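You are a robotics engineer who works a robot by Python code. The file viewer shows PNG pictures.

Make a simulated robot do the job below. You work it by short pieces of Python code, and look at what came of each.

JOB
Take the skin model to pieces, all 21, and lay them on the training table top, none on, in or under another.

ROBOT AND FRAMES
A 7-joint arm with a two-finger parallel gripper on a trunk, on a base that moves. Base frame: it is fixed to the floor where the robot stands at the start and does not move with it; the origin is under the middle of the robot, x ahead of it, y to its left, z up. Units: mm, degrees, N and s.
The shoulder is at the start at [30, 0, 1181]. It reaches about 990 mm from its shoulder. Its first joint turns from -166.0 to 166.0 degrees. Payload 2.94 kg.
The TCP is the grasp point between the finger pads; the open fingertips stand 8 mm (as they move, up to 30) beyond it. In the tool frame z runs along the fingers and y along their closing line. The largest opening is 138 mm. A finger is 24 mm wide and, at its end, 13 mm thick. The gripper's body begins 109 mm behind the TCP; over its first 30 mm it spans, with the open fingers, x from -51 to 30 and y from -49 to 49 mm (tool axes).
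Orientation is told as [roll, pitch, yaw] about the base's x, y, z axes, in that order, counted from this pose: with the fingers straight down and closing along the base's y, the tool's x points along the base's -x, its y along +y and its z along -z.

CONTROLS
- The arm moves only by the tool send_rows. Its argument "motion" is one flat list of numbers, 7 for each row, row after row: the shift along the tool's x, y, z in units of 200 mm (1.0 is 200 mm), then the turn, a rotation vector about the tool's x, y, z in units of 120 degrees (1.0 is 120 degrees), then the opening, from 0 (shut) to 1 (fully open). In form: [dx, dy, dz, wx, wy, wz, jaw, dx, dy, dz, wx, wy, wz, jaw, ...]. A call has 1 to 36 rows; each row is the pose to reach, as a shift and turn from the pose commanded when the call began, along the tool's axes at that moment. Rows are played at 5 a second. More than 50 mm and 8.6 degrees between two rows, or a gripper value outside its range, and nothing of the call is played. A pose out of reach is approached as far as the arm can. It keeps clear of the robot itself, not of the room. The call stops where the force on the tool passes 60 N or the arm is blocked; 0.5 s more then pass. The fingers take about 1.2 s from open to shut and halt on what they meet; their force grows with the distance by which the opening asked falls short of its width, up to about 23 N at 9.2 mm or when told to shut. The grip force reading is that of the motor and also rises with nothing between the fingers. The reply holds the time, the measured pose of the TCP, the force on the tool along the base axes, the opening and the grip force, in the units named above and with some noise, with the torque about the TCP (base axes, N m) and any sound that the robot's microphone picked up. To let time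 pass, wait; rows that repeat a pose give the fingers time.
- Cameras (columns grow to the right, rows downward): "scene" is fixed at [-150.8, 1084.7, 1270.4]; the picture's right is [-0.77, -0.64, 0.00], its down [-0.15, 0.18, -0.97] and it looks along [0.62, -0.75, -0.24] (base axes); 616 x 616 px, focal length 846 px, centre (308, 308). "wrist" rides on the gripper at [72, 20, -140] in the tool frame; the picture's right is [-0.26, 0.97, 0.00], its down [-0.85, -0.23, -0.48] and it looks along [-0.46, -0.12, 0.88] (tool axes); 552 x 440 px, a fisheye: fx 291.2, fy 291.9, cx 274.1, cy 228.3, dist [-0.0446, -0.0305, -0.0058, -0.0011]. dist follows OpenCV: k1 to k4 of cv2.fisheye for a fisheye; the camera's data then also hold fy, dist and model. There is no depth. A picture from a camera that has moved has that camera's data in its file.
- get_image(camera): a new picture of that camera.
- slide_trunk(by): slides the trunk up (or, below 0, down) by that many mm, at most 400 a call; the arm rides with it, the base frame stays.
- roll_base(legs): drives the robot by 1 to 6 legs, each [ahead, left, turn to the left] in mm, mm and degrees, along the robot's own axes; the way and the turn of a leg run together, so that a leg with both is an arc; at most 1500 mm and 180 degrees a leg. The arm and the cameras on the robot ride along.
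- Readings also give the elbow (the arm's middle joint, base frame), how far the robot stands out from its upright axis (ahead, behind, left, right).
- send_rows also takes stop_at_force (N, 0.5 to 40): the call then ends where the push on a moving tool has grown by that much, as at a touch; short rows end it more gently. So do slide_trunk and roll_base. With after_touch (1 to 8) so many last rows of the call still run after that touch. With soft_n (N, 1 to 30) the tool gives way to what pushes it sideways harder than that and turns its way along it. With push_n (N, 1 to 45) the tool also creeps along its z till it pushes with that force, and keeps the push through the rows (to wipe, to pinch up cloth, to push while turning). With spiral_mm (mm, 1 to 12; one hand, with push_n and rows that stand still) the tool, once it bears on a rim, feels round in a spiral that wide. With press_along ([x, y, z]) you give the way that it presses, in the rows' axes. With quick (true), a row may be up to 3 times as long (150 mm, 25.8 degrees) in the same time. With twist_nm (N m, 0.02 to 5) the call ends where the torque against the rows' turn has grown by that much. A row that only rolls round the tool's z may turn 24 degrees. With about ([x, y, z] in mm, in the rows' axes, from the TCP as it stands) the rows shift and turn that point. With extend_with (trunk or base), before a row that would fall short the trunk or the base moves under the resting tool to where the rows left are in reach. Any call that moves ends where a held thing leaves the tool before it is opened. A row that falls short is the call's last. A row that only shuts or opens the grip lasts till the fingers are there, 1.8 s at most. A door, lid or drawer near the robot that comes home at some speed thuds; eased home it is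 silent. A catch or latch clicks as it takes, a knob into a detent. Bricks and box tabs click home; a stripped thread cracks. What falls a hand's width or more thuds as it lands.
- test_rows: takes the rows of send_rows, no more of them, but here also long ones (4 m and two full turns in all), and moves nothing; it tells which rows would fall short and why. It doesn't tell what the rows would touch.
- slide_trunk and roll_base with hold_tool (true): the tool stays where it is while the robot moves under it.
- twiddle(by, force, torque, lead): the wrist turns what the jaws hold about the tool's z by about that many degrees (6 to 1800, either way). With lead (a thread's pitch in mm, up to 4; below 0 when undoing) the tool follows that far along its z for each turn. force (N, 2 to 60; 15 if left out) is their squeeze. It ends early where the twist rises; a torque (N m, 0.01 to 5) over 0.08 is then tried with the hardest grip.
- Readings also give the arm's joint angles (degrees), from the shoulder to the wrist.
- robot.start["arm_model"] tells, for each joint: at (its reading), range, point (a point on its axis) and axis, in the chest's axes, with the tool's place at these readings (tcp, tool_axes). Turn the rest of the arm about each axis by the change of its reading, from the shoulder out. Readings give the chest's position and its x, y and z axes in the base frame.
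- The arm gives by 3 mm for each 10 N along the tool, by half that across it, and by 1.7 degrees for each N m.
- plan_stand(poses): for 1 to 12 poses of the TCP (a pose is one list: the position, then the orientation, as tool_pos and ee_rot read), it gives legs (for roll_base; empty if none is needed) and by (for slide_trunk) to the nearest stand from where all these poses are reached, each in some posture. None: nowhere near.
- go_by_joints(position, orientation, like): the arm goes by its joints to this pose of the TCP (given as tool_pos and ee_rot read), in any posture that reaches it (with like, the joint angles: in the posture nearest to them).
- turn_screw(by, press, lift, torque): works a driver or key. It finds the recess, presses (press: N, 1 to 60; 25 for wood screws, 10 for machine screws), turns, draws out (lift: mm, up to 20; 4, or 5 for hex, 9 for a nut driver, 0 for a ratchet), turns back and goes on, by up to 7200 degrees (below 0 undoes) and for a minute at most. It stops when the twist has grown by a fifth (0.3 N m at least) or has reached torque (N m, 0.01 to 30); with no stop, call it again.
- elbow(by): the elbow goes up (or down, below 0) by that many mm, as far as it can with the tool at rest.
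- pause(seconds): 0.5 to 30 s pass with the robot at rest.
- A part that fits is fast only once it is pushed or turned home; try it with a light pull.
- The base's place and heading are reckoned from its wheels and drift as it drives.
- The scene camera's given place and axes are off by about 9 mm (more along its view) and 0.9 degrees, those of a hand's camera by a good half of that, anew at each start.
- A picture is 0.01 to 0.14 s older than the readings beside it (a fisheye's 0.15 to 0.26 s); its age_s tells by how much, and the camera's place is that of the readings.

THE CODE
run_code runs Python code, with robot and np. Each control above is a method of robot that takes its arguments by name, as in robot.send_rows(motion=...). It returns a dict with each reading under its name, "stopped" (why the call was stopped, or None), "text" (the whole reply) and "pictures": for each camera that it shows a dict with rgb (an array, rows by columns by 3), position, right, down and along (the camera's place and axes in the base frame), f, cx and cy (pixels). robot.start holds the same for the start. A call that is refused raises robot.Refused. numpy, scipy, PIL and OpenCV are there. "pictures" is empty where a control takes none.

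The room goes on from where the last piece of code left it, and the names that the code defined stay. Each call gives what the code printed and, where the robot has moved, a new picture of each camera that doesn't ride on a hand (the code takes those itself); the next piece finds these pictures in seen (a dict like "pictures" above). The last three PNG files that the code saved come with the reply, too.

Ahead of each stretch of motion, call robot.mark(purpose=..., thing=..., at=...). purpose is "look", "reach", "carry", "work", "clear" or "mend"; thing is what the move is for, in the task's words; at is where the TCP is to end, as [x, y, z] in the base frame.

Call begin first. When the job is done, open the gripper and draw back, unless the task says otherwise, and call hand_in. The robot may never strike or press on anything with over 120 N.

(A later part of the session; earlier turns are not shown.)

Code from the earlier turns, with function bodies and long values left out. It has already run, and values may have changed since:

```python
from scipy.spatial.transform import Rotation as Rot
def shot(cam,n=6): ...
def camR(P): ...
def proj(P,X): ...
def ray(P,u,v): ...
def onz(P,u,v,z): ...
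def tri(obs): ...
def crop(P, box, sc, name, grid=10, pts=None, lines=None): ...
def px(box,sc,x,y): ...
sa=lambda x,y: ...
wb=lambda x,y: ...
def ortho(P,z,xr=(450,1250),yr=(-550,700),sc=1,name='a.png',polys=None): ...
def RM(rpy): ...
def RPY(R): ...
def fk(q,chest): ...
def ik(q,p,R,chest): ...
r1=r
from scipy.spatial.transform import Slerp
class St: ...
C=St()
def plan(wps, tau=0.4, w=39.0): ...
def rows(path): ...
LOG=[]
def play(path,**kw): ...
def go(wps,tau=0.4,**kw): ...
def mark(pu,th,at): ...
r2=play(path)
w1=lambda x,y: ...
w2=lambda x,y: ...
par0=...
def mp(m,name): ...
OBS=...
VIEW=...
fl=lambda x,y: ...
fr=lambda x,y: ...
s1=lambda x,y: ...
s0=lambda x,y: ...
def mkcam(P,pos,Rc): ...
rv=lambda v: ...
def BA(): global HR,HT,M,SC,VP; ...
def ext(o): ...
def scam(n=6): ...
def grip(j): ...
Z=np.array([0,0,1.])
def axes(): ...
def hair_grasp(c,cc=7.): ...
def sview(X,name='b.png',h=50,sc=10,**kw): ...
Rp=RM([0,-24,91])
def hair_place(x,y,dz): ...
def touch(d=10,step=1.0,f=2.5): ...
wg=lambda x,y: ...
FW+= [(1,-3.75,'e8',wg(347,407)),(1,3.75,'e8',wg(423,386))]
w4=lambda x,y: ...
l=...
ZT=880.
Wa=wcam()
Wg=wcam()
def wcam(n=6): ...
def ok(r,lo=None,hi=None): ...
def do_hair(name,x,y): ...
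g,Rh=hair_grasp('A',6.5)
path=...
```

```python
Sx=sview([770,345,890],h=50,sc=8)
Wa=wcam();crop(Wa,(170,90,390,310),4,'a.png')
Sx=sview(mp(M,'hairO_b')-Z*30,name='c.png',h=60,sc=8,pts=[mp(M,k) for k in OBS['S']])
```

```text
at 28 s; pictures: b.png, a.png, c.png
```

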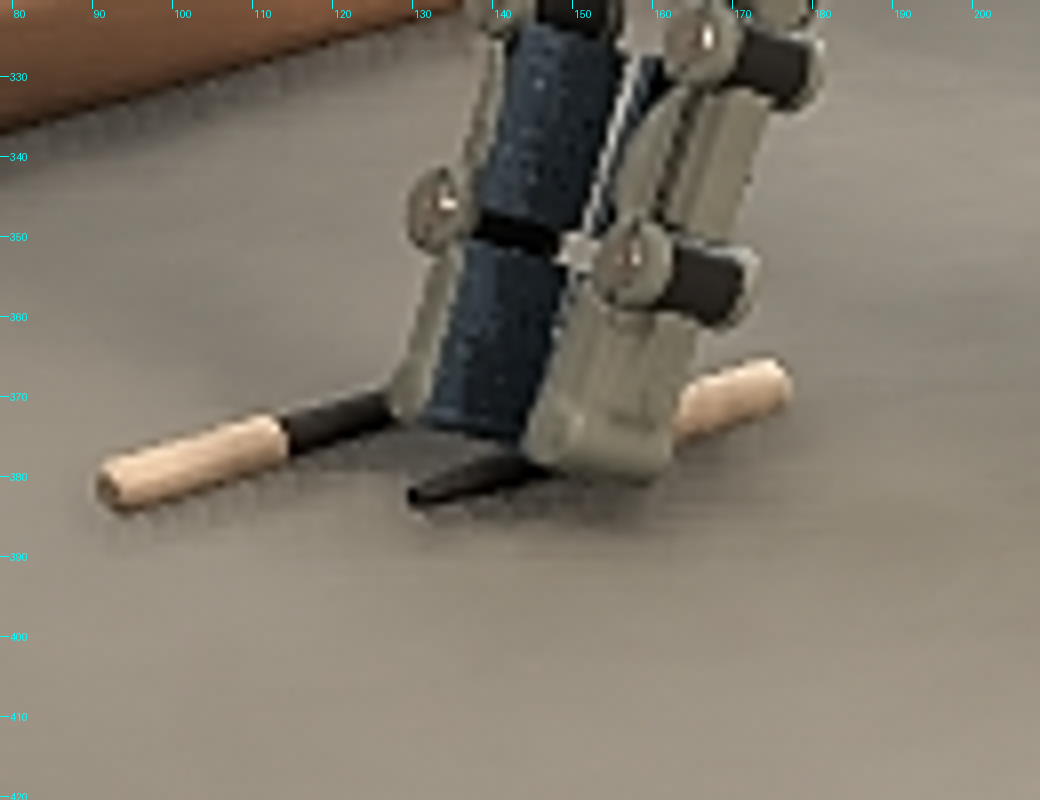

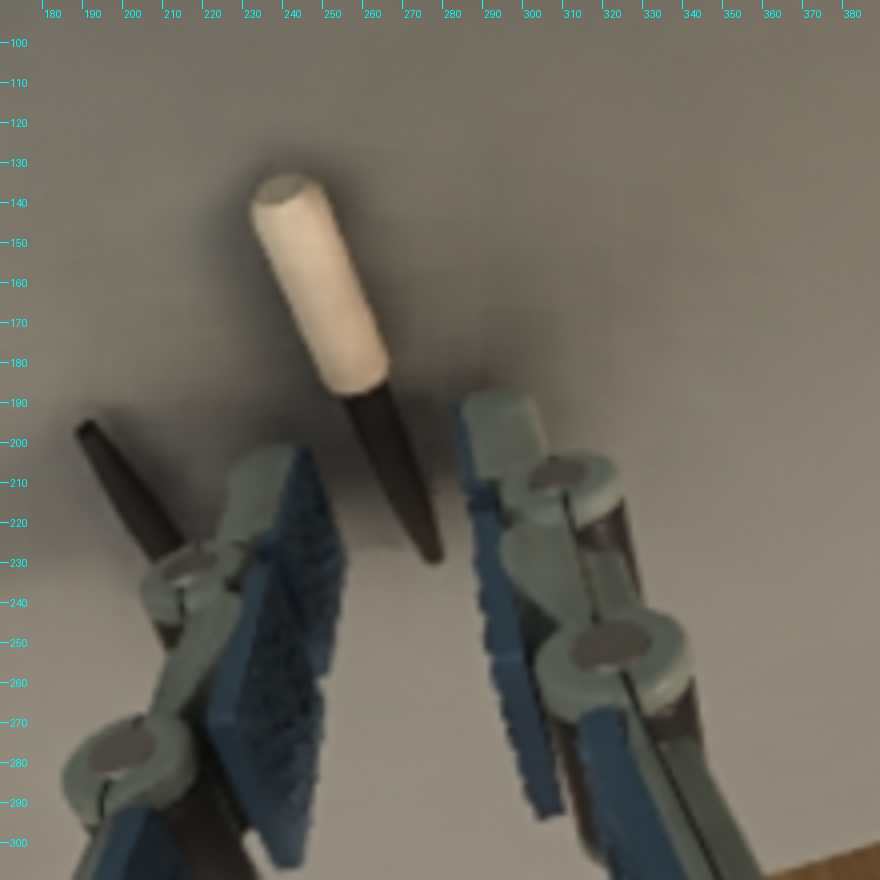

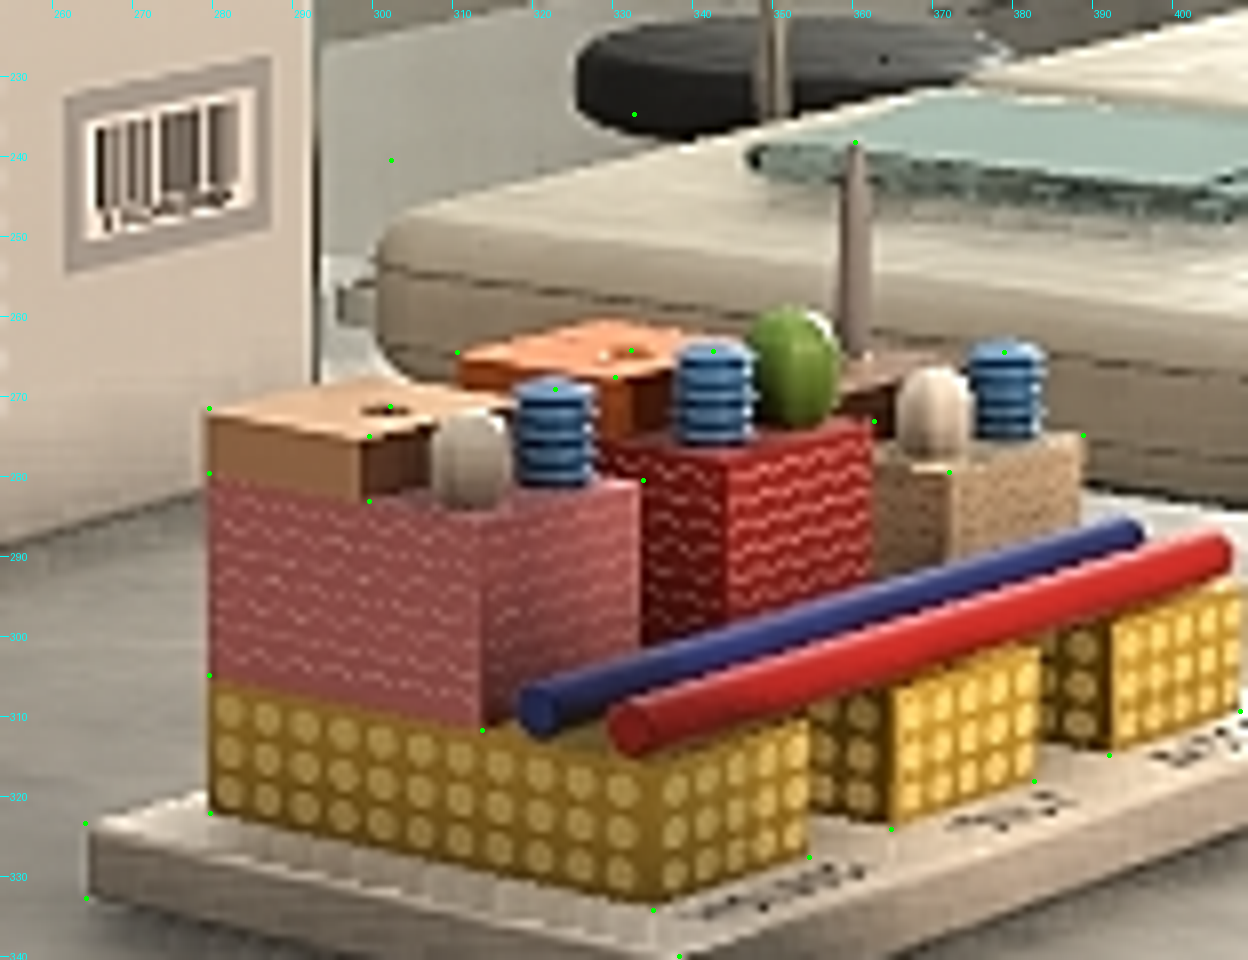

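```python
def Rm(): return Rot.from_euler('z',M['psi'],degrees=True).as_matrix()
WORLD={}
def build_world():
    B={}
    for c in 'NOA':
        for k,L in(('fat','Lf'),('der','Ld'),('epi','Le')):
            t=mp(M,k+c+'_cct');b=mp(M,k+c+'_ccb');B[k+c]=((t+b)/2,Rm(),np.array([M[L]/2,27,(t-b)[2]/2]))
        B['blue'+c]=(mp(M,'blue%s_b'%c)+Z*10,Rm(),np.array([8.5,8.5,10]))
        rr,hh={'N':(9,11),'O':(11,14),'A':(9,11)}[c]
        B['egg'+c]=(mp(M,'egg%s_b'%c)+Z*hh,Rm(),np.array([rr,rr,hh]))
        B['hair'+c]=(mp(M,'hair%s_b'%c)+Z*10,Rm(),np.array([4.5,4.5,43]))
    o=mp(M,'fatO_cct')
    B['red']=(o+Rm()@[-52,0,5.5],Rm(),np.array([5.5,111,5.5]));B['vein']=(o+Rm()@[-28,0,5.5],Rm(),np.array([5.5,111,5.5]))
    B['board']=(mp(M,'fatO_ccb')+Rm()@[-5,0,-8],Rm(),np.array([80,135,8]))
    return B
WORLD=build_world();ALL=dict(WORLD)
def boxpts(lo,hi,s=6):
    g=[np.linspace(a,b,max(2,int(abs(b-a)/s)+2)) for a,b in zip(lo,hi)];P=np.array(np.meshgrid(*g)).reshape(3,-1).T
    return P[(np.isclose(P,lo)|np.isclose(P,hi)).any(1)]
def handpts(o):
    e=ext(o);L=[]
    for s in(-1,1):
        L+=[boxpts([-12,s*o/2,e-30],[12,s*(o/2+13),e]),boxpts([-16,s*o/2,e-95],[16,s*(o/2+21),e-30],8)]
    return np.vstack(L),np.vstack([boxpts([-32,-49,-175],[32,49,-109],12),boxpts([-56,-25,-185],[-30,25,-122],10),boxpts([60,5,-175],[100,45,-130],12)])
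def sdist(P,b):
    q=np.abs((P-b[0])@b[1])-b[2];return np.linalg.norm(np.maximum(q,0),axis=1)+np.minimum(q.max(1),0)
def held_pts(k,p=None,R=None,below=0):
    p=C.p if p is None else p;R=C.R if R is None else R
    c,Rb,h=ALL[k];P=boxpts(-h-[0,0,below],h,5)@Rb.T+c;return (P-p)@R
def check(path,held=None,width=None,skip=(),start=None,lim=14,after=0):
    seq=[start or (C.p,C.R,C.j)]+list(path);res={}
    for i in range(len(seq)-1):
        sl=Slerp([0,1],Rot.from_matrix([seq[i][1],seq[i+1][1]]))
        for t in(.25,.5,.75,1):
            p=seq[i][0]*(1-t)+seq[i+1][0]*t;R=sl(t).as_matrix();o=width or seq[i][2]*(1-t)+seq[i+1][2]*t
            f,b=handpts(o);G={'fing':f,'body':b}
            if held is not None and np.linalg.norm((p-seq[0][0])[:2])>0.7:G['held']=held
            for gname,P in G.items():
                P=P@R.T+p
                for k,bx in list(WORLD.items())+[('table',None)]:
                    if k in skip:continue
                    d=(P[:,2].min()-ZT) if bx is None else sdist(P,bx).min()
                    if d<res.get((gname,k),(lim,))[0]:res[(gname,k)]=(round(float(d),1),i+t)
    print(len(path),'rows; near:',{'-'.join(k):v for k,v in sorted(res.items(),key=lambda a:a[1])});return res
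del WORLD['hairN'],WORLD['hairO']
sv=(C.p,C.R,C.j);C.p,C.R=LOG[-3][:2];p=np.array([758,345,911.6])
pp=plan([(C.p+Z*56,None,None,85),(p+[0,-15,45],RM([0,-19,91]),None,230),(p+Z*7,Rp,None,110),(p,Rp,None,30)])
check(pp,held_pts('hairO'),8);C.p,C.R,C.j=sv
path=plan([(C.p+Z*35,None,26,120),([760,80,1048],RM([0,42,91]),26,230),(g-Rh[:,2]*45+Z*15,RM([0,63,91]),26,220),(g,Rh,26,85)])
check(path);
```

```text
20 rows; near: {'held-epiN': (-6.8, 6.75), 'fing-table': (1.1, 20), 'held-table': (2.1, 20), 'held-derN': (3.9, 7), 'held-epiO': (6.1, 3.5), 'fing-eggO': (9.0, 0.25), 'fing-blueO': (13.6, 0.25)}
20 rows; near: {'fing-table': (3.4, 0.25), 'fing-eggO': (4.7, 20), 'fing-eggA': (6.2, 20), 'fing-hairA': (8.5, 20), 'fing-blueA': (10.9, 20), 'fing-epiA': (13.7, 20)}
at 28 s; pictures: none, as the robot has not moved
```

```python
ok(play(path))
Wg=wcam();crop(Wg,(200,130,380,310),5,'a.png',pts=[mp(M,k) for k in['hairA_tip','hairA_b','blueA_t','epiA_brt','epiA_frt','epiA_blt']])
del WORLD['hairA']
WORLD['hairN']=(np.array([800,371,885.]),np.eye(3),np.array([5,43,5]));WORLD['hairO']=(np.array([758,345,885.]),np.eye(3),np.array([5,43,5]))
p=np.array([716,345,911.8]);H=held_pts('hairA')
C.j=0
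cp=plan([(C.p+Z*58,None,None,85),([745,60,1070],RM([0,30,91]),None,220),(p+[0,-15,45],RM([0,-19,91]),None,230),(p+Z*7,Rp,None,110),(p,Rp,None,30)]);C.j=26
check(cp,H,8);print(max(np.linalg.norm(a[0]-b[0]) for a,b in zip(cp,cp[1:])))
```

```text
t 31.8 pos [760.1, -135.7, 1005.6] err [-2.1  0.4 -1.7] [0.3 0.  0.2] F [-0.1, 0.7, -0.5] op 26.8 gf 0.1 q [-18.  53. -20.  93. -59.  61. -44.]  ["joints allow a turn about the tool's z of: [290.0, -130.0]"]
20 rows; near: {'fing-table': (1.3, 20), 'held-table': (2.1, 20), 'held-epiO': (5.6, 6.75), 'held-epiN': (6.0, 7.5), 'fing-eggO': (6.1, 0.25), 'held-epiA': (7.3, 3.5), 'held-eggN': (9.2, 8.25), 'fing-eggA': (10.4, 0.25), 'held-blueN': (11.2, 7.75), 'held-eggO': (13.0, 6.25)}
44.25795092822041
at 32 s; pictures: scene, a.png
```

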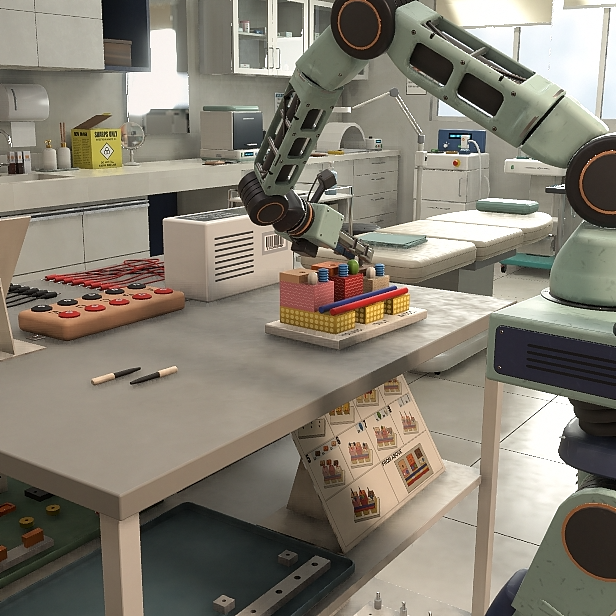

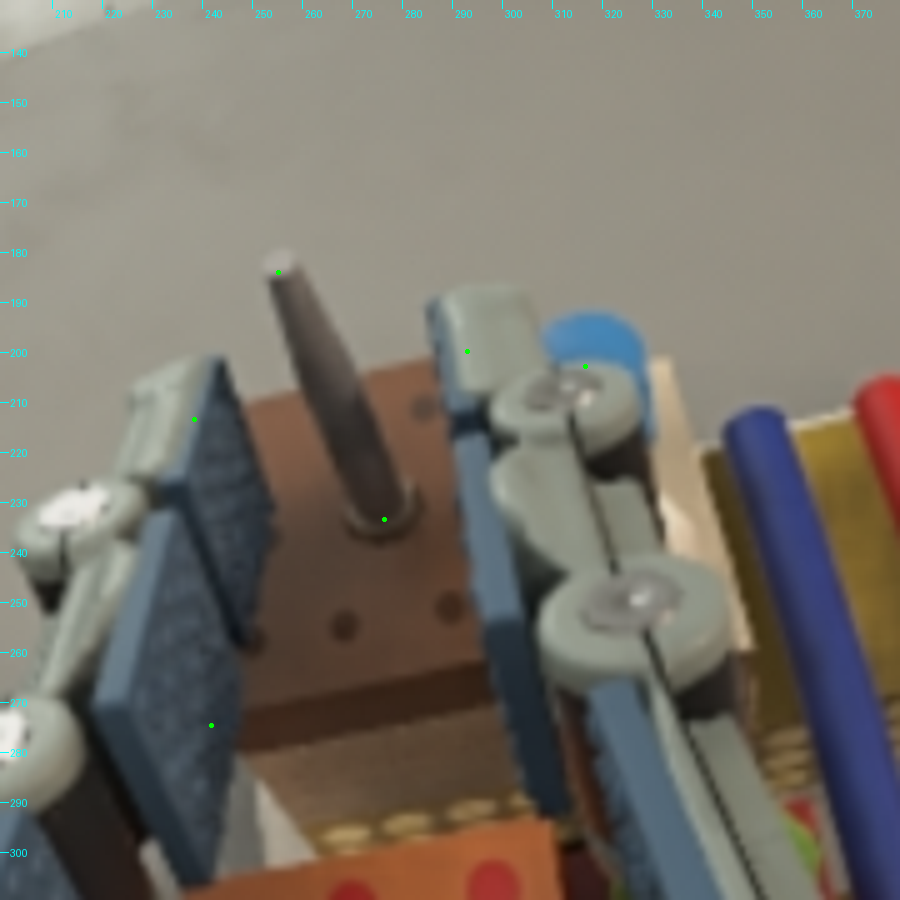

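```python
ok(play([(C.p+[0.3,-1,0],C.R,0)]))
print(C.last['opening'])
```

```text
t 32.5 pos [763.6, -137.0, 1006.1] err [ 1.1  0.1 -1.2] [0.3 0.  0.1] F [-0.3, 0.9, 0.2] op 7.6 gf 22.8 q [-18.  53. -20.  92. -59.  61. -44.]  ["joints allow a turn about the tool's z of: [290.0, -130.0]"]
7.6
at 33 s; pictures: scene
```

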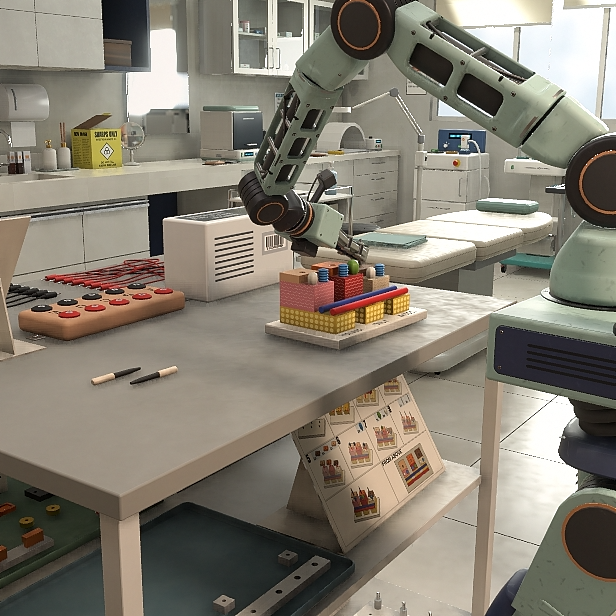

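```python
H=held_pts('hairA');p=np.array([716,345,912.3])
cp=plan([(C.p+Z*70,None,None,95),([745,60,1085],RM([0,30,91]),None,220),(p+[0,-15,45],RM([0,-19,91]),None,230),(p+Z*7,Rp,None,110),(p,Rp,None,30)])
res=check(cp,H,8);assert min(v[0] for v in res.values())>0.5
mark('carry','hair of the skin model (aged)',p)
ok(play(cp),6,9)
Wa=wcam(3);crop(Wa,(170,90,390,310),3,'c.png')
mark('clear','hair of the skin model (aged)',p+Z*2)
ok(play([(C.p+Z*.2,C.R,12),(C.p+Z*.8,C.R,17),(C.p+Z*2,C.R,24)]))
WORLD['hairA']=(np.array([716,371,885.]),np.eye(3),np.array([5,43,5]))
Rv=RM([0,0,M['psi']])
def epi_grasp(c): return mp(M,'epi%s_ccb'%c)+Z*(4+ext(54))
g=epi_grasp('N')
path=plan([(C.p+Z*35,None,30,120),(g+[0,25,50],RM([0,0,6]),68,230),(g+Z*30,Rv,68,150),(g,Rv,68,70)])
res=check(path);assert min(v[0] for k,v in res.items() if k[1]!='table')>4
mark('reach','epidermis plate of the skin model (young)',g)
ok(play(path))
def edges(k):
    c,Rb,h=ALL[k];t=[c+Rb@(h*[a,b,1]) for a,b in[(-1,-1),(-1,1),(1,1),(1,-1),(-1,-1)]]
    return t
Wg=wcam();crop(Wg,(150,90,410,310),5,'a.png',pts=edges('epiN')+edges('epiO')+edges('derN')+edges('derO')+edges('fatN'))
Sx=sview(g-Z*30,h=50,sc=8)
```

```text
20 rows; near: {'fing-table': (1.8, 20), 'held-table': (3.6, 20), 'fing-eggO': (6.4, 0.25), 'fing-eggA': (10.8, 0.25)}
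t 36.8 pos [716.8, 345.6, 910.6] err [ 0.8  0.6 -1.7] [-0.2 -0.   0.1] F [0.9, 0.1, -0.2] op 7.6 gf 23.8 q [  0.  48.  25.  96.   8.  32. -81.]  ["joints allow a turn about the tool's z of: [290.0, -140.0]"]
t 38.0 pos [716.4, 344.2, 914.0] err [ 0.4 -0.8 -0.3] [-0.2 -0.1  0.1] F [0.3, -0.3, -0.6] op 24.4 gf 0.1 q [  0.  48.  25.  96.   8.  32. -81.]  ["joints allow a turn about the tool's z of: [290.0, -140.0]"]
18 rows; near: {'fing-table': (4.2, 0.25), 'fing-hairA': (6.9, 0.25), 'fing-epiN': (7.0, 18), 'fing-derN': (8.7, 18), 'fing-epiO': (9.9, 16.5), 'fing-derO': (11.2, 18), 'fing-hairO': (11.4, 1.25)}
t 42.1 pos [764.8, 8.0, 1005.2] err [-0.1  0.1 -0.8] [-0.2 -0.  -0.1] F [0.4, 0.2, -0.6] op 65.6 gf 0.1 q [ -1.  37. -11.  89.   8.  55. -13.]  ["joints allow a turn about the tool's z of: [220.0, -200.0]"]
at 42 s; pictures: scene, c.png, a.png, b.png
```

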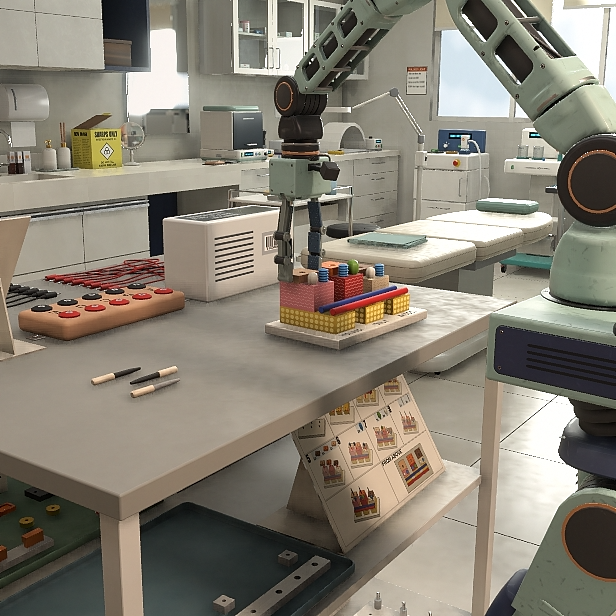

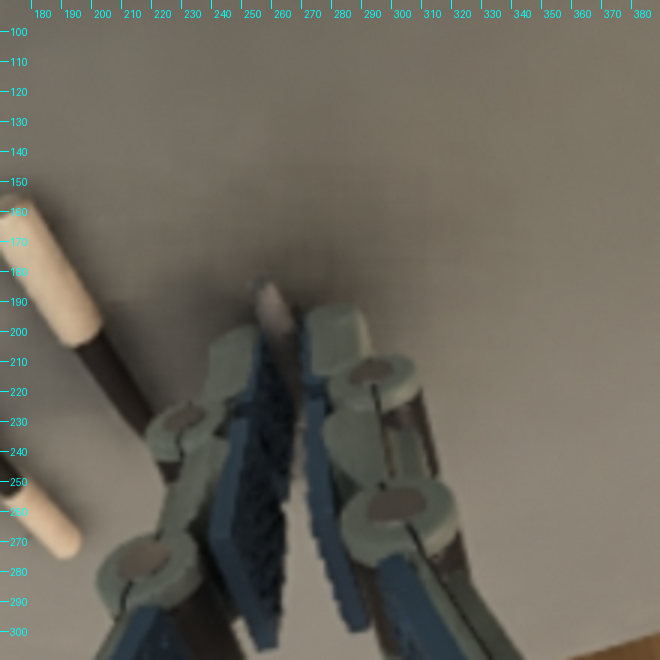

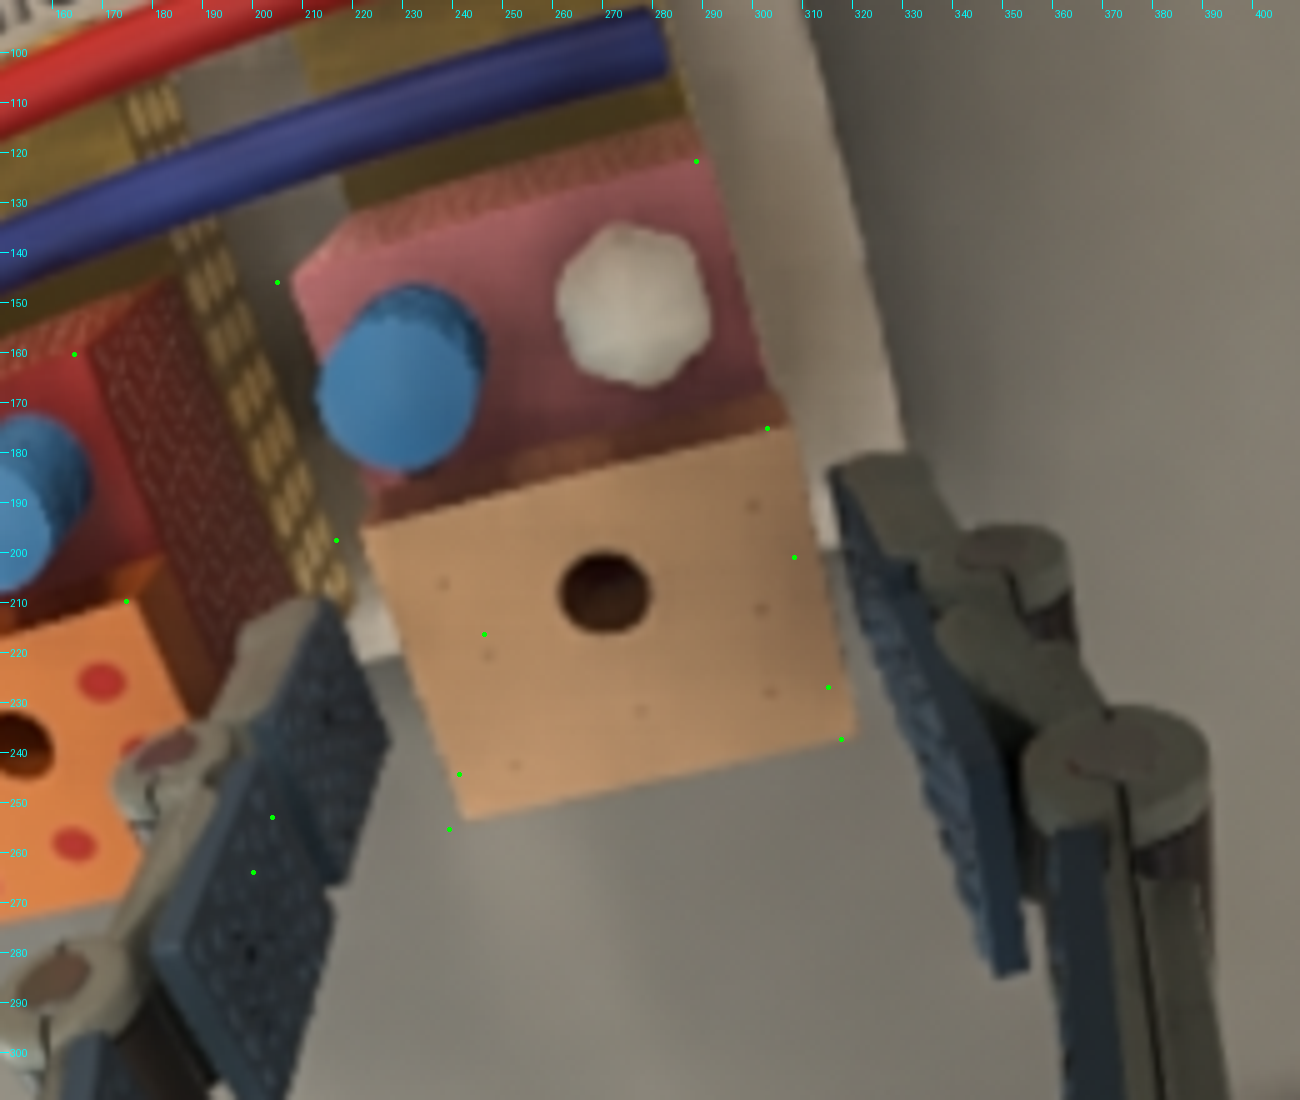

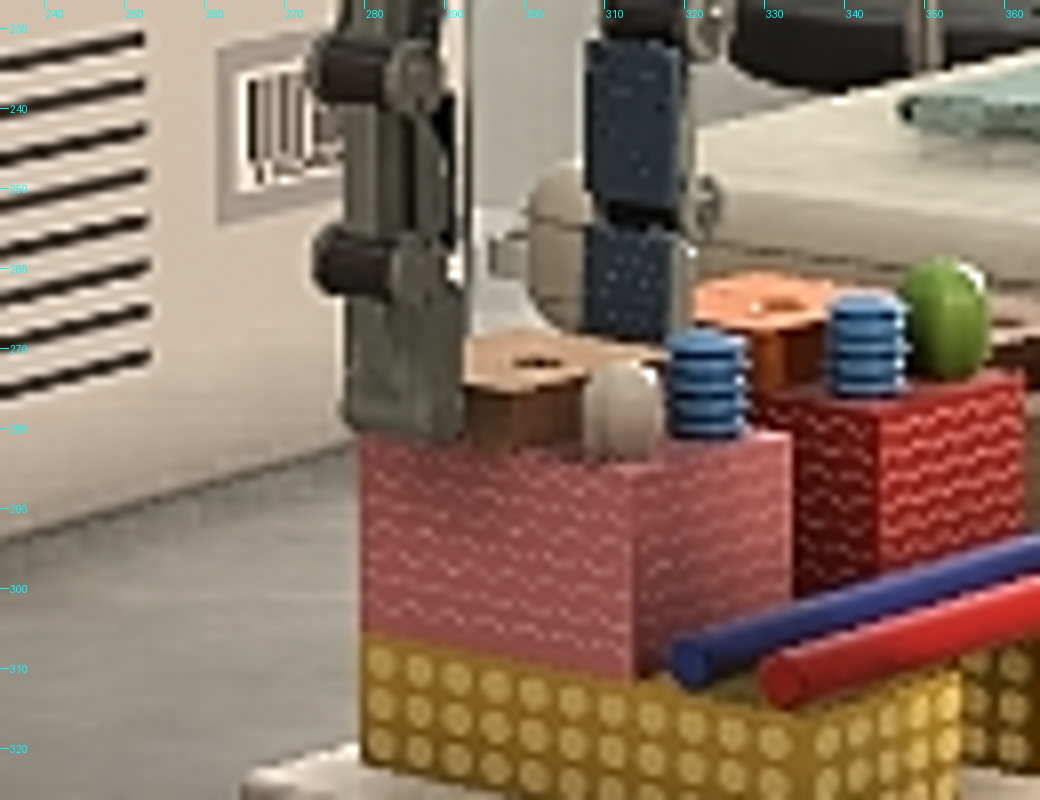

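```python
w5=lambda x,y:px((150,90),5,x,y)
VIEW['W5']=(Wg['tp'],Wg['tR'],.8,.15)
OBS['W5']={k:w5(*v) for k,v in dict(derN_frt=(291,275),derN_flt=(710,158),epiO_flt=(140,594),derN_frb=(353,212)).items()}
for k,v in dict(epiN_frt=(361,529),epiN_flt=(794,426),epiN_blt=(858,735),epiN_brt=(466,821),derN_frt=(291,275),epiO_flt=(140,594)).items():
    X=mp(M,k);print(k,onz(Wg,*w5(*v),X[2])-X)
ok(play([(C.p+[0,2.2,0],C.R,62),(C.p+[0,2.2,0],C.R,45)]),49,56)
del WORLD['epiN'];H=held_pts('epiN')
mark('work','epidermis plate of the skin model (young)',C.p+Z*30)
ok(go([(C.p+Z*30,None,None,55)]),49,56)
Sx=sview(g-Z*20,h=50,sc=8)
Wg=wcam();crop(Wg,(150,90,410,310),4,'a.png')
```

```text
epiN_frt [-0.68  3.53  0.  ]
epiN_flt [0.46 3.09 0.  ]
epiN_blt [-0.17  2.27  0.  ]
epiN_brt [-0.86  2.62  0.  ]
derN_frt [-0.44  2.    0.  ]
epiO_flt [-0.52  2.25  0.  ]
t 42.8 pos [765.4, 10.3, 1004.6] err [ 0.5  0.2 -1.4] [-0.2 -0.1 -0. ] F [-0.6, 0.3, -0.6] op 53.7 gf 18.7 q [ -1.  37. -11.  89.   8.  55. -13.]  ["joints allow a turn about the tool's z of: [220.0, -200.0]"]
t 44.2 pos [763.6, 9.8, 1035.7] err [-1.3 -0.3 -0.3] [-0.2 -0.1 -0. ] F [-0.6, 0.3, 0.6] op 53.7 gf 19.6 q [ -2.  34. -11.  87.   7.  59. -12.]  ["joints allow a turn about the tool's z of: [220.0, -200.0]"]
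at 44 s; pictures: scene, b.png, a.png
```

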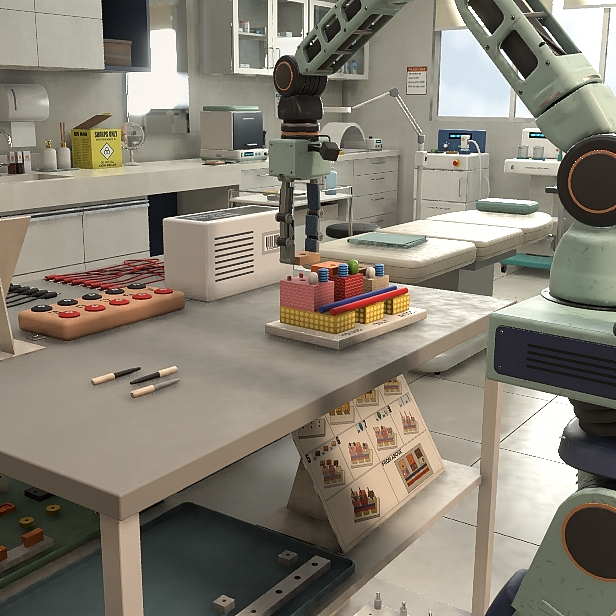

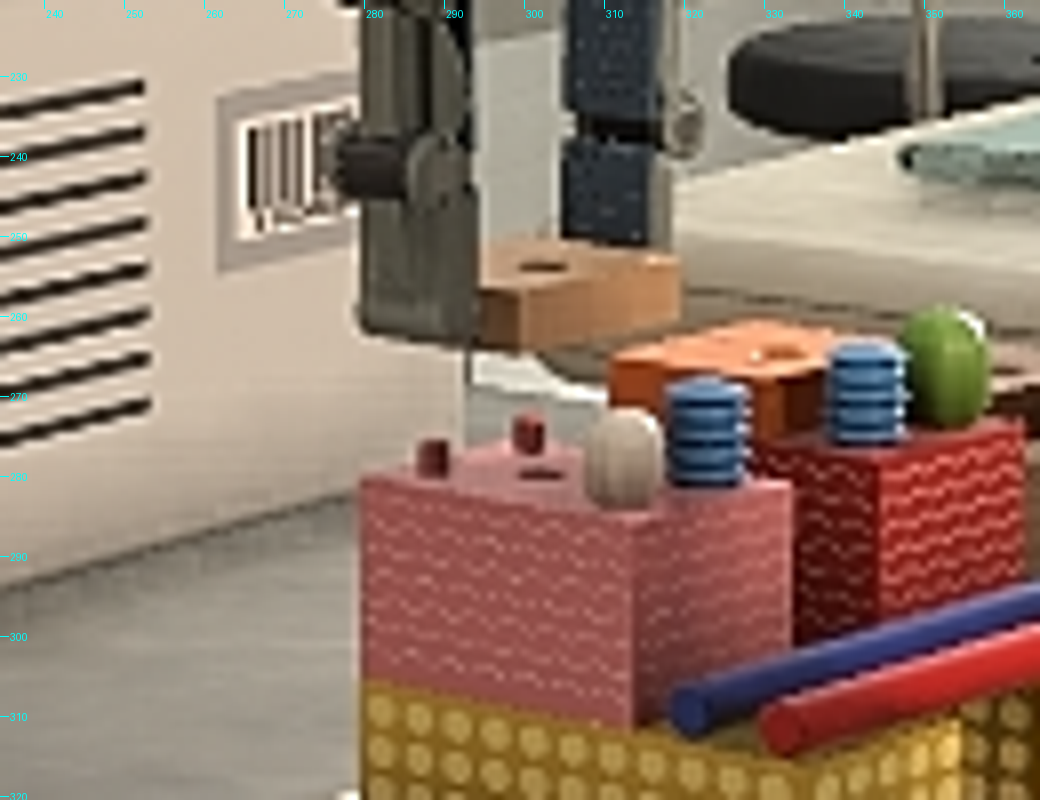

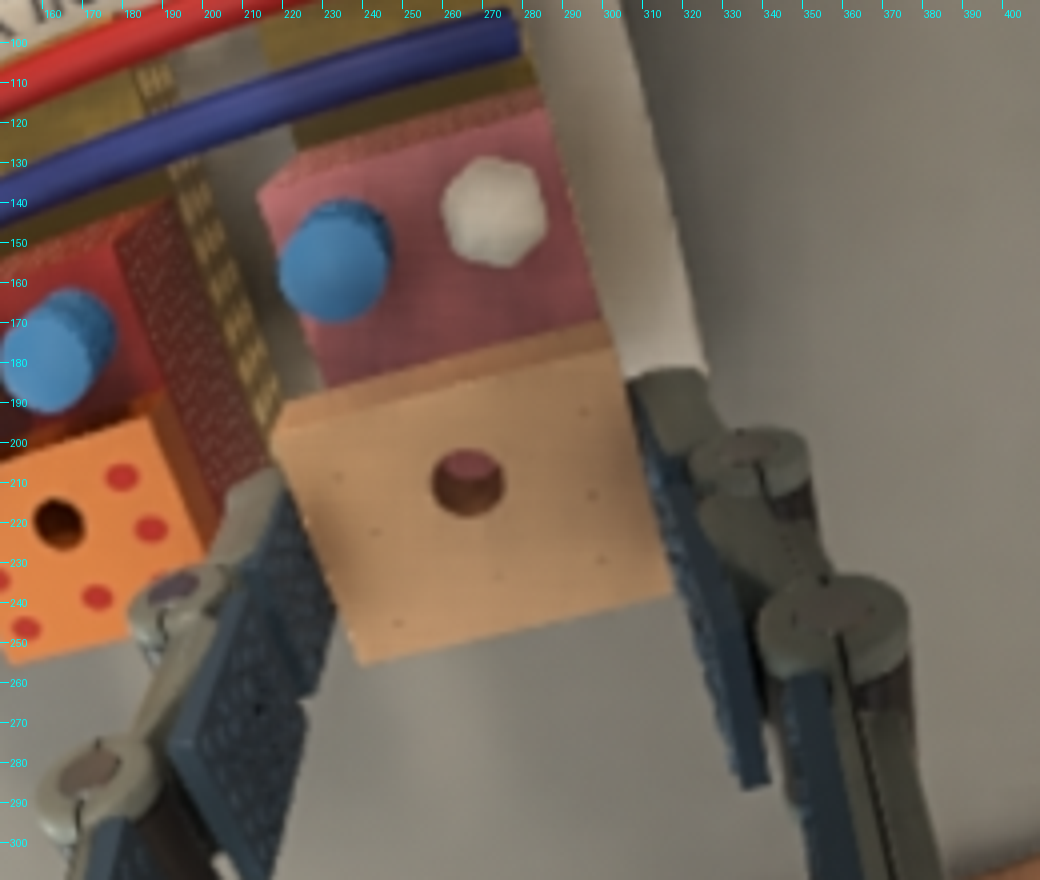

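```python
def placed(k,H):
    P=H@C.R.T+C.p;lo,hi=P.min(0),P.max(0);WORLD[k]=((lo+hi)/2,np.eye(3),(hi-lo)/2)
def safe(res,m=4,ign=()):
    bad={k:v for k,v in res.items() if k[1]!='table' and k[1] not in ign and v[0]<m};assert not bad,bad
def pins(c): WORLD['pins'+c]=(mp(M,'der%s_bct'%c)+Rm()@[-11,0,4],Rm(),np.array([4,20,4]))
pins('N')
p=np.array([848,128,916.])
cp=plan([(C.p+[35,85,-6],None,None,180),(p+Z*25,None,None,180),(p+Z*3.5,None,None,70)])
safe(check(cp,H,54))
mark('carry','epidermis plate of the skin model (young)',p)
ok(play(cp),49,56)
c0=C.p.copy()
r=touch(9,1.0,2.0)
Sx=sview(p-Z*20,h=50,sc=8)
```

```text
10 rows; near: {'held-table': (6.3, 10), 'fing-table': (10.3, 10), 'held-eggN': (11.7, 0.25), 'held-blueN': (13.4, 0.25)}
t 46.7 pos [848.3, 127.3, 919.3] err [ 0.3 -0.7 -0.2] [-0.1 -0.2  0.1] F [0.0, -0.2, 0.2] op 53.7 gf 19.7 q [-10.  57. -10.  67.  10.  57.  -1.]  ["joints allow a turn about the tool's z of: [190.0, -200.0]"]
t 49.4 pos [848.9, 128.5, 910.3] err [ 0.9  0.5 -0.2] [-0.1 -0.1  0.1] F [-1.1, 0.0, 0.3] op 53.7 gf 19.6 q [-11.  57. -10.  67.  10.  56.  -1.] stopped in row 9: the force on the tool changed by as much as was asked; the commanded pose now lies on the row's line, as far along as the tool got ["joints allow a turn about the tool's z of: [190.0, -200.0]", "stopped in row 9: the force on the tool changed by as much as was asked; the commanded pose now lies on the row's line, as far along as the tool got"]
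at 49 s; pictures: scene, b.png
```

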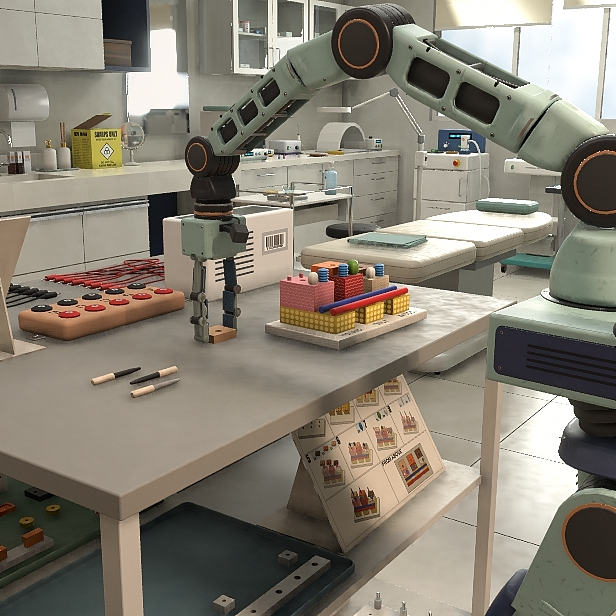

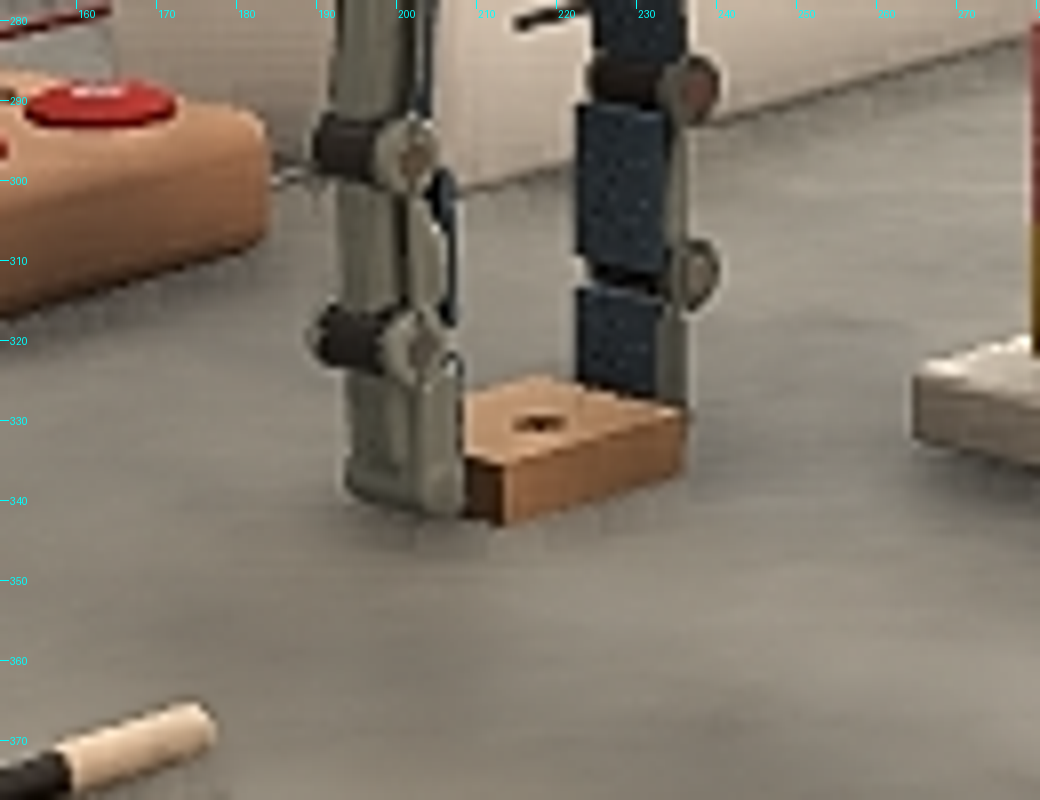

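```python
par0.update(zt=(883,5));BA();ALL=build_world()
for k in ALL:
    if k in WORLD and not k.startswith('hair'):WORLD[k]=ALL[k]
pins('N')
C.p=np.array([848,128,911.5]);C.R=Rv
placed('epiN',H)
def epi_grasp(c): return mp(M,'epi%s_ccb'%c)+Z*(4.5+ext(54))
g=epi_grasp('O');print(g)
mark('clear','epidermis plate of the skin model (young)',C.p)
ok(play([(C.p,C.R,57),(C.p+Z*1,C.R,68)]))
path=plan([(C.p+Z*35,None,69,130),([810,70,1030],None,69,220),(g+[8,20,42],None,69,220),(g+Z*26,Rv,69,140),(g,Rv,69,70)])
safe(check(path))
mark('reach','epidermis plate of the skin model (oily)',g)
ok(play(path))
Wg=wcam();crop(Wg,(150,70,410,290),5,'a.png',pts=edges('epiO')+edges('derN')+edges('derO')+edges('epiA'))
Sx=sview(g-Z*30,h=50,sc=8)
```

```text
S rms 0.36 [('board_blt', array([-0.2, -1.1]))]
W0 rms 0.3 []
W1 rms 0.33 []
W2 rms 0.44 [('hairA_b', array([0.4, 1.9]))]
W3 rms 0.32 []
W4 rms 0.47 [('hairO_b', array([1., 1.]))]
W5 rms 0.13 []
[[0.0, -0.3], [-0.1, -0.6], [-0.2, 0.0], [-0.2, -0.1], [0.1, -0.6], [0.4, 0.1], [-0.5, 0.2], [1.2, -0.3], [-0.2, 0.3]]
[[0.1, -0.5], [-0.1, -0.4], [-0.4, 0.1], [-0.3, 0.1]]
{'x0': (728.5, 0.4), 'y0': (-75.8, 0.5), 'zt': (882.9, 0.8), 'psi': (1.1, 0.1), 'pit': (83.8, 0.2), 'w': (54.0, 0.1), 'Lf': (119.9, 0.2), 'Ld': (74.8, 0.3), 'Le': (44.1, 0.2), 'hb': (16.3, 0.5), 'hf': (30.3, 0.5), 'hd': (44.2, 0.5), 'hdA': (27.9, 0.6), 'he': (13.9, 0.3), 'hx': (32.3, 0.2), 'hh': (52.8, 0.2), 'gx': (-0.9, 0.2), 'gy': (14.0, 0.2), 'bh': (19.7, 0.4), 'bxf': (84.5, 0.3), 'bxb': (74.5, 0.4), 'by': (134.5, 0.3), 'e138': (7.5, 0.5), 'e32': (28.9, 0.6), 'pw': (11.7, 0.2), 'e8': (27.7, 0.9)}
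[[ 5.85  5.8  -2.77  0.12 -0.87 -0.12]
 [-6.23 -4.46  0.02 -0.3   0.18  0.42]
 [-1.62 -1.8  -0.92 -0.06  0.06  0.05]
 [-0.19 -0.08  0.08 -0.05 -0.03 -0.04]
 [ 0.41  0.19 -0.06 -0.02 -0.01  0.01]
 [-0.3  -0.17  0.11  0.    0.01 -0.03]
 [ 0.02  0.27 -0.25  0.06  0.05 -0.02]
 [ 0.14 -0.84  0.82 -0.05  0.01  0.04]]
[  80.07   24.55 -143.72]
[ 766.34  -75.07 1007.51]
t 50.4 pos [848.1, 127.8, 912.6] err [ 0.1 -0.2  0.1] [-0.1 -0.1  0.1] F [0.6, 0.1, -0.7] op 68.3 gf 0.1 q [-11.  57. -10.  67.  10.  57.  -1.]  ["joints allow a turn about the tool's z of: [190.0, -200.0]"]
12 rows; near: {'fing-epiN': (4.1, 0.25), 'fing-table': (6.1, 0.25), 'fing-epiO': (7.5, 12), 'fing-derO': (9.5, 12), 'fing-derN': (11.0, 12), 'fing-epiA': (12.5, 12)}
t 53.3 pos [766.9, -73.9, 1007.2] err [ 0.6  1.2 -0.3] [-0.1 -0.1  0.1] F [0.0, -0.3, -0.6] op 68.3 gf 0.1 q [  7.  39. -11.  84.   8.  57. -22.]  ["joints allow a turn about the tool's z of: [220.0, -190.0]"]
at 53 s; pictures: scene, a.png, b.png
```

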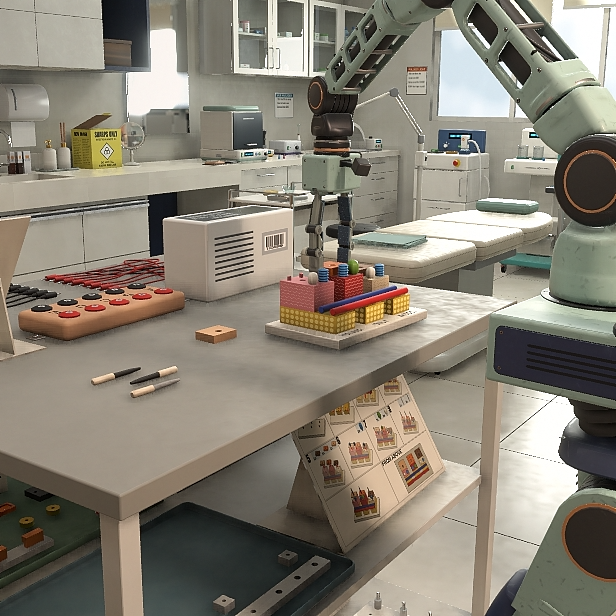

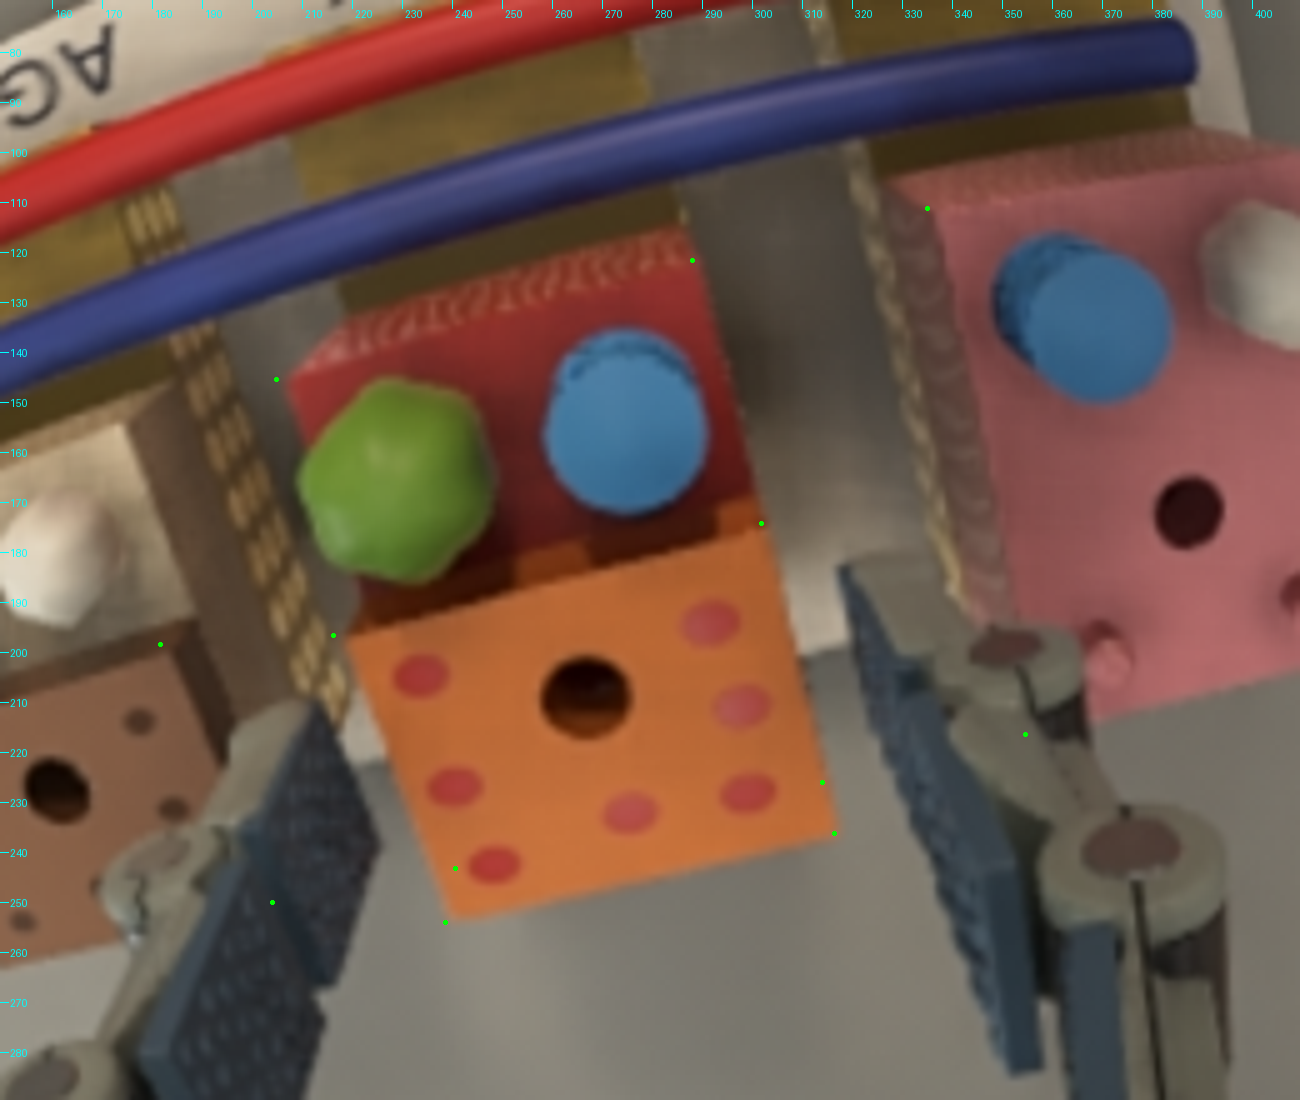

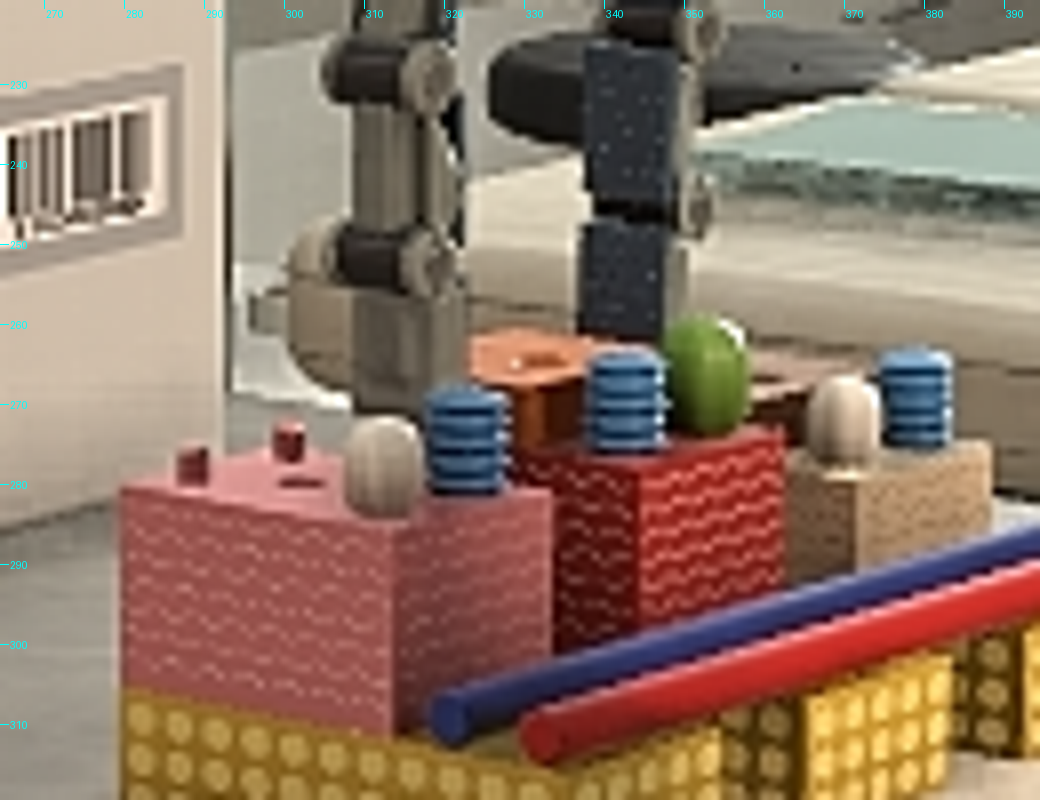

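```python
W6=Wg
def release(name,j1=57,j2=68):
    mark('clear',name,C.p+Z);ok(play([(C.p,C.R,j1),(C.p+Z*1,C.R,j2)]))
ok(play([(C.p+[0,1.5,0],C.R,62),(C.p+[0,1.5,0],C.R,45)]),49,56)
del WORLD['epiO'];H=held_pts('epiO');pins('O')
p=np.array([848,218,C.p[2]-94.2]);nm='epidermis plate of the skin model (oily)'
cp=plan([(C.p+Z*32,None,None,70),(C.p+[55,140,34],None,None,220),(p+[0,-8,35],None,None,210),(p+Z*7,None,None,110),(p,None,None,28)])
safe(check(cp,H,54));mark('carry',nm,p);ok(play(cp),49,56);placed('epiO',H)
release(nm)
g=epi_grasp('A')+[0,1.5,0]
path=plan([(C.p+Z*35,None,69,130),([810,70,1030],None,69,230),(g+[6,20,52],None,69,230),(g+Z*32,Rv,69,140),(g,Rv,69,75)])
safe(check(path))
mark('reach','epidermis plate of the skin model (aged)',g)
ok(play(path))
Wg=wcam();crop(Wg,(150,70,410,290),5,'a.png',pts=edges('epiA')+edges('derA')+edges('derO'))
Sx=sview(g-Z*30,h=50,sc=8)
```

```text
t 54.0 pos [765.8, -73.0, 1008.9] err [-0.5  0.6  1.4] [-0.1 -0.1  0.1] F [-1.1, -0.5, 0.0] op 53.8 gf 19.7 q [  7.  39. -11.  84.   8.  57. -22.]  ["joints allow a turn about the tool's z of: [220.0, -190.0]"]
15 rows; near: {'held-table': (-0.4, 15), 'fing-table': (4.1, 15), 'fing-derO': (5.4, 0.25), 'fing-pinsO': (5.5, 1), 'held-eggO': (6.2, 2.25), 'held-pinsO': (8.4, 2.25), 'held-blueO': (8.7, 2.25), 'fing-eggO': (14.0, 0.25)}
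t 57.2 pos [847.1, 217.5, 914.2] err [-0.9 -0.5  0.9] [-0.1 -0.1  0.1] F [-0.1, 0.0, 3.8] op 53.8 gf 19.8 q [-18.  60.  -9.  62.   9.  59.   7.]  ["joints allow a turn about the tool's z of: [180.0, -200.0]"]
t 58.2 pos [847.1, 217.6, 914.0] err [-0.9 -0.4 -0.3] [-0.1 -0.1  0.1] F [0.2, 0.1, -0.3] op 68.2 gf 0.0 q [-18.  60.  -9.  62.   9.  59.   8.]  ["joints allow a turn about the tool's z of: [180.0, -200.0]"]
15 rows; near: {'fing-epiO': (4.9, 0.5), 'fing-epiA': (6.0, 15), 'fing-derO': (7.8, 13.5), 'fing-table': (8.0, 0.25), 'fing-derA': (8.4, 15), 'fing-eggO': (12.0, 15), 'fing-pinsO': (13.4, 15)}
t 61.5 pos [769.0, -157.2, 989.9] err [ 1.   0.2 -1.3] [-0.1 -0.1  0.1] F [-0.1, 0.0, -0.5] op 68.2 gf 0.1 q [ 15.  45. -12.  77.  10.  59. -30.]  ["joints allow a turn about the tool's z of: [230.0, -180.0]"]
at 62 s; pictures: scene, a.png, b.png
```

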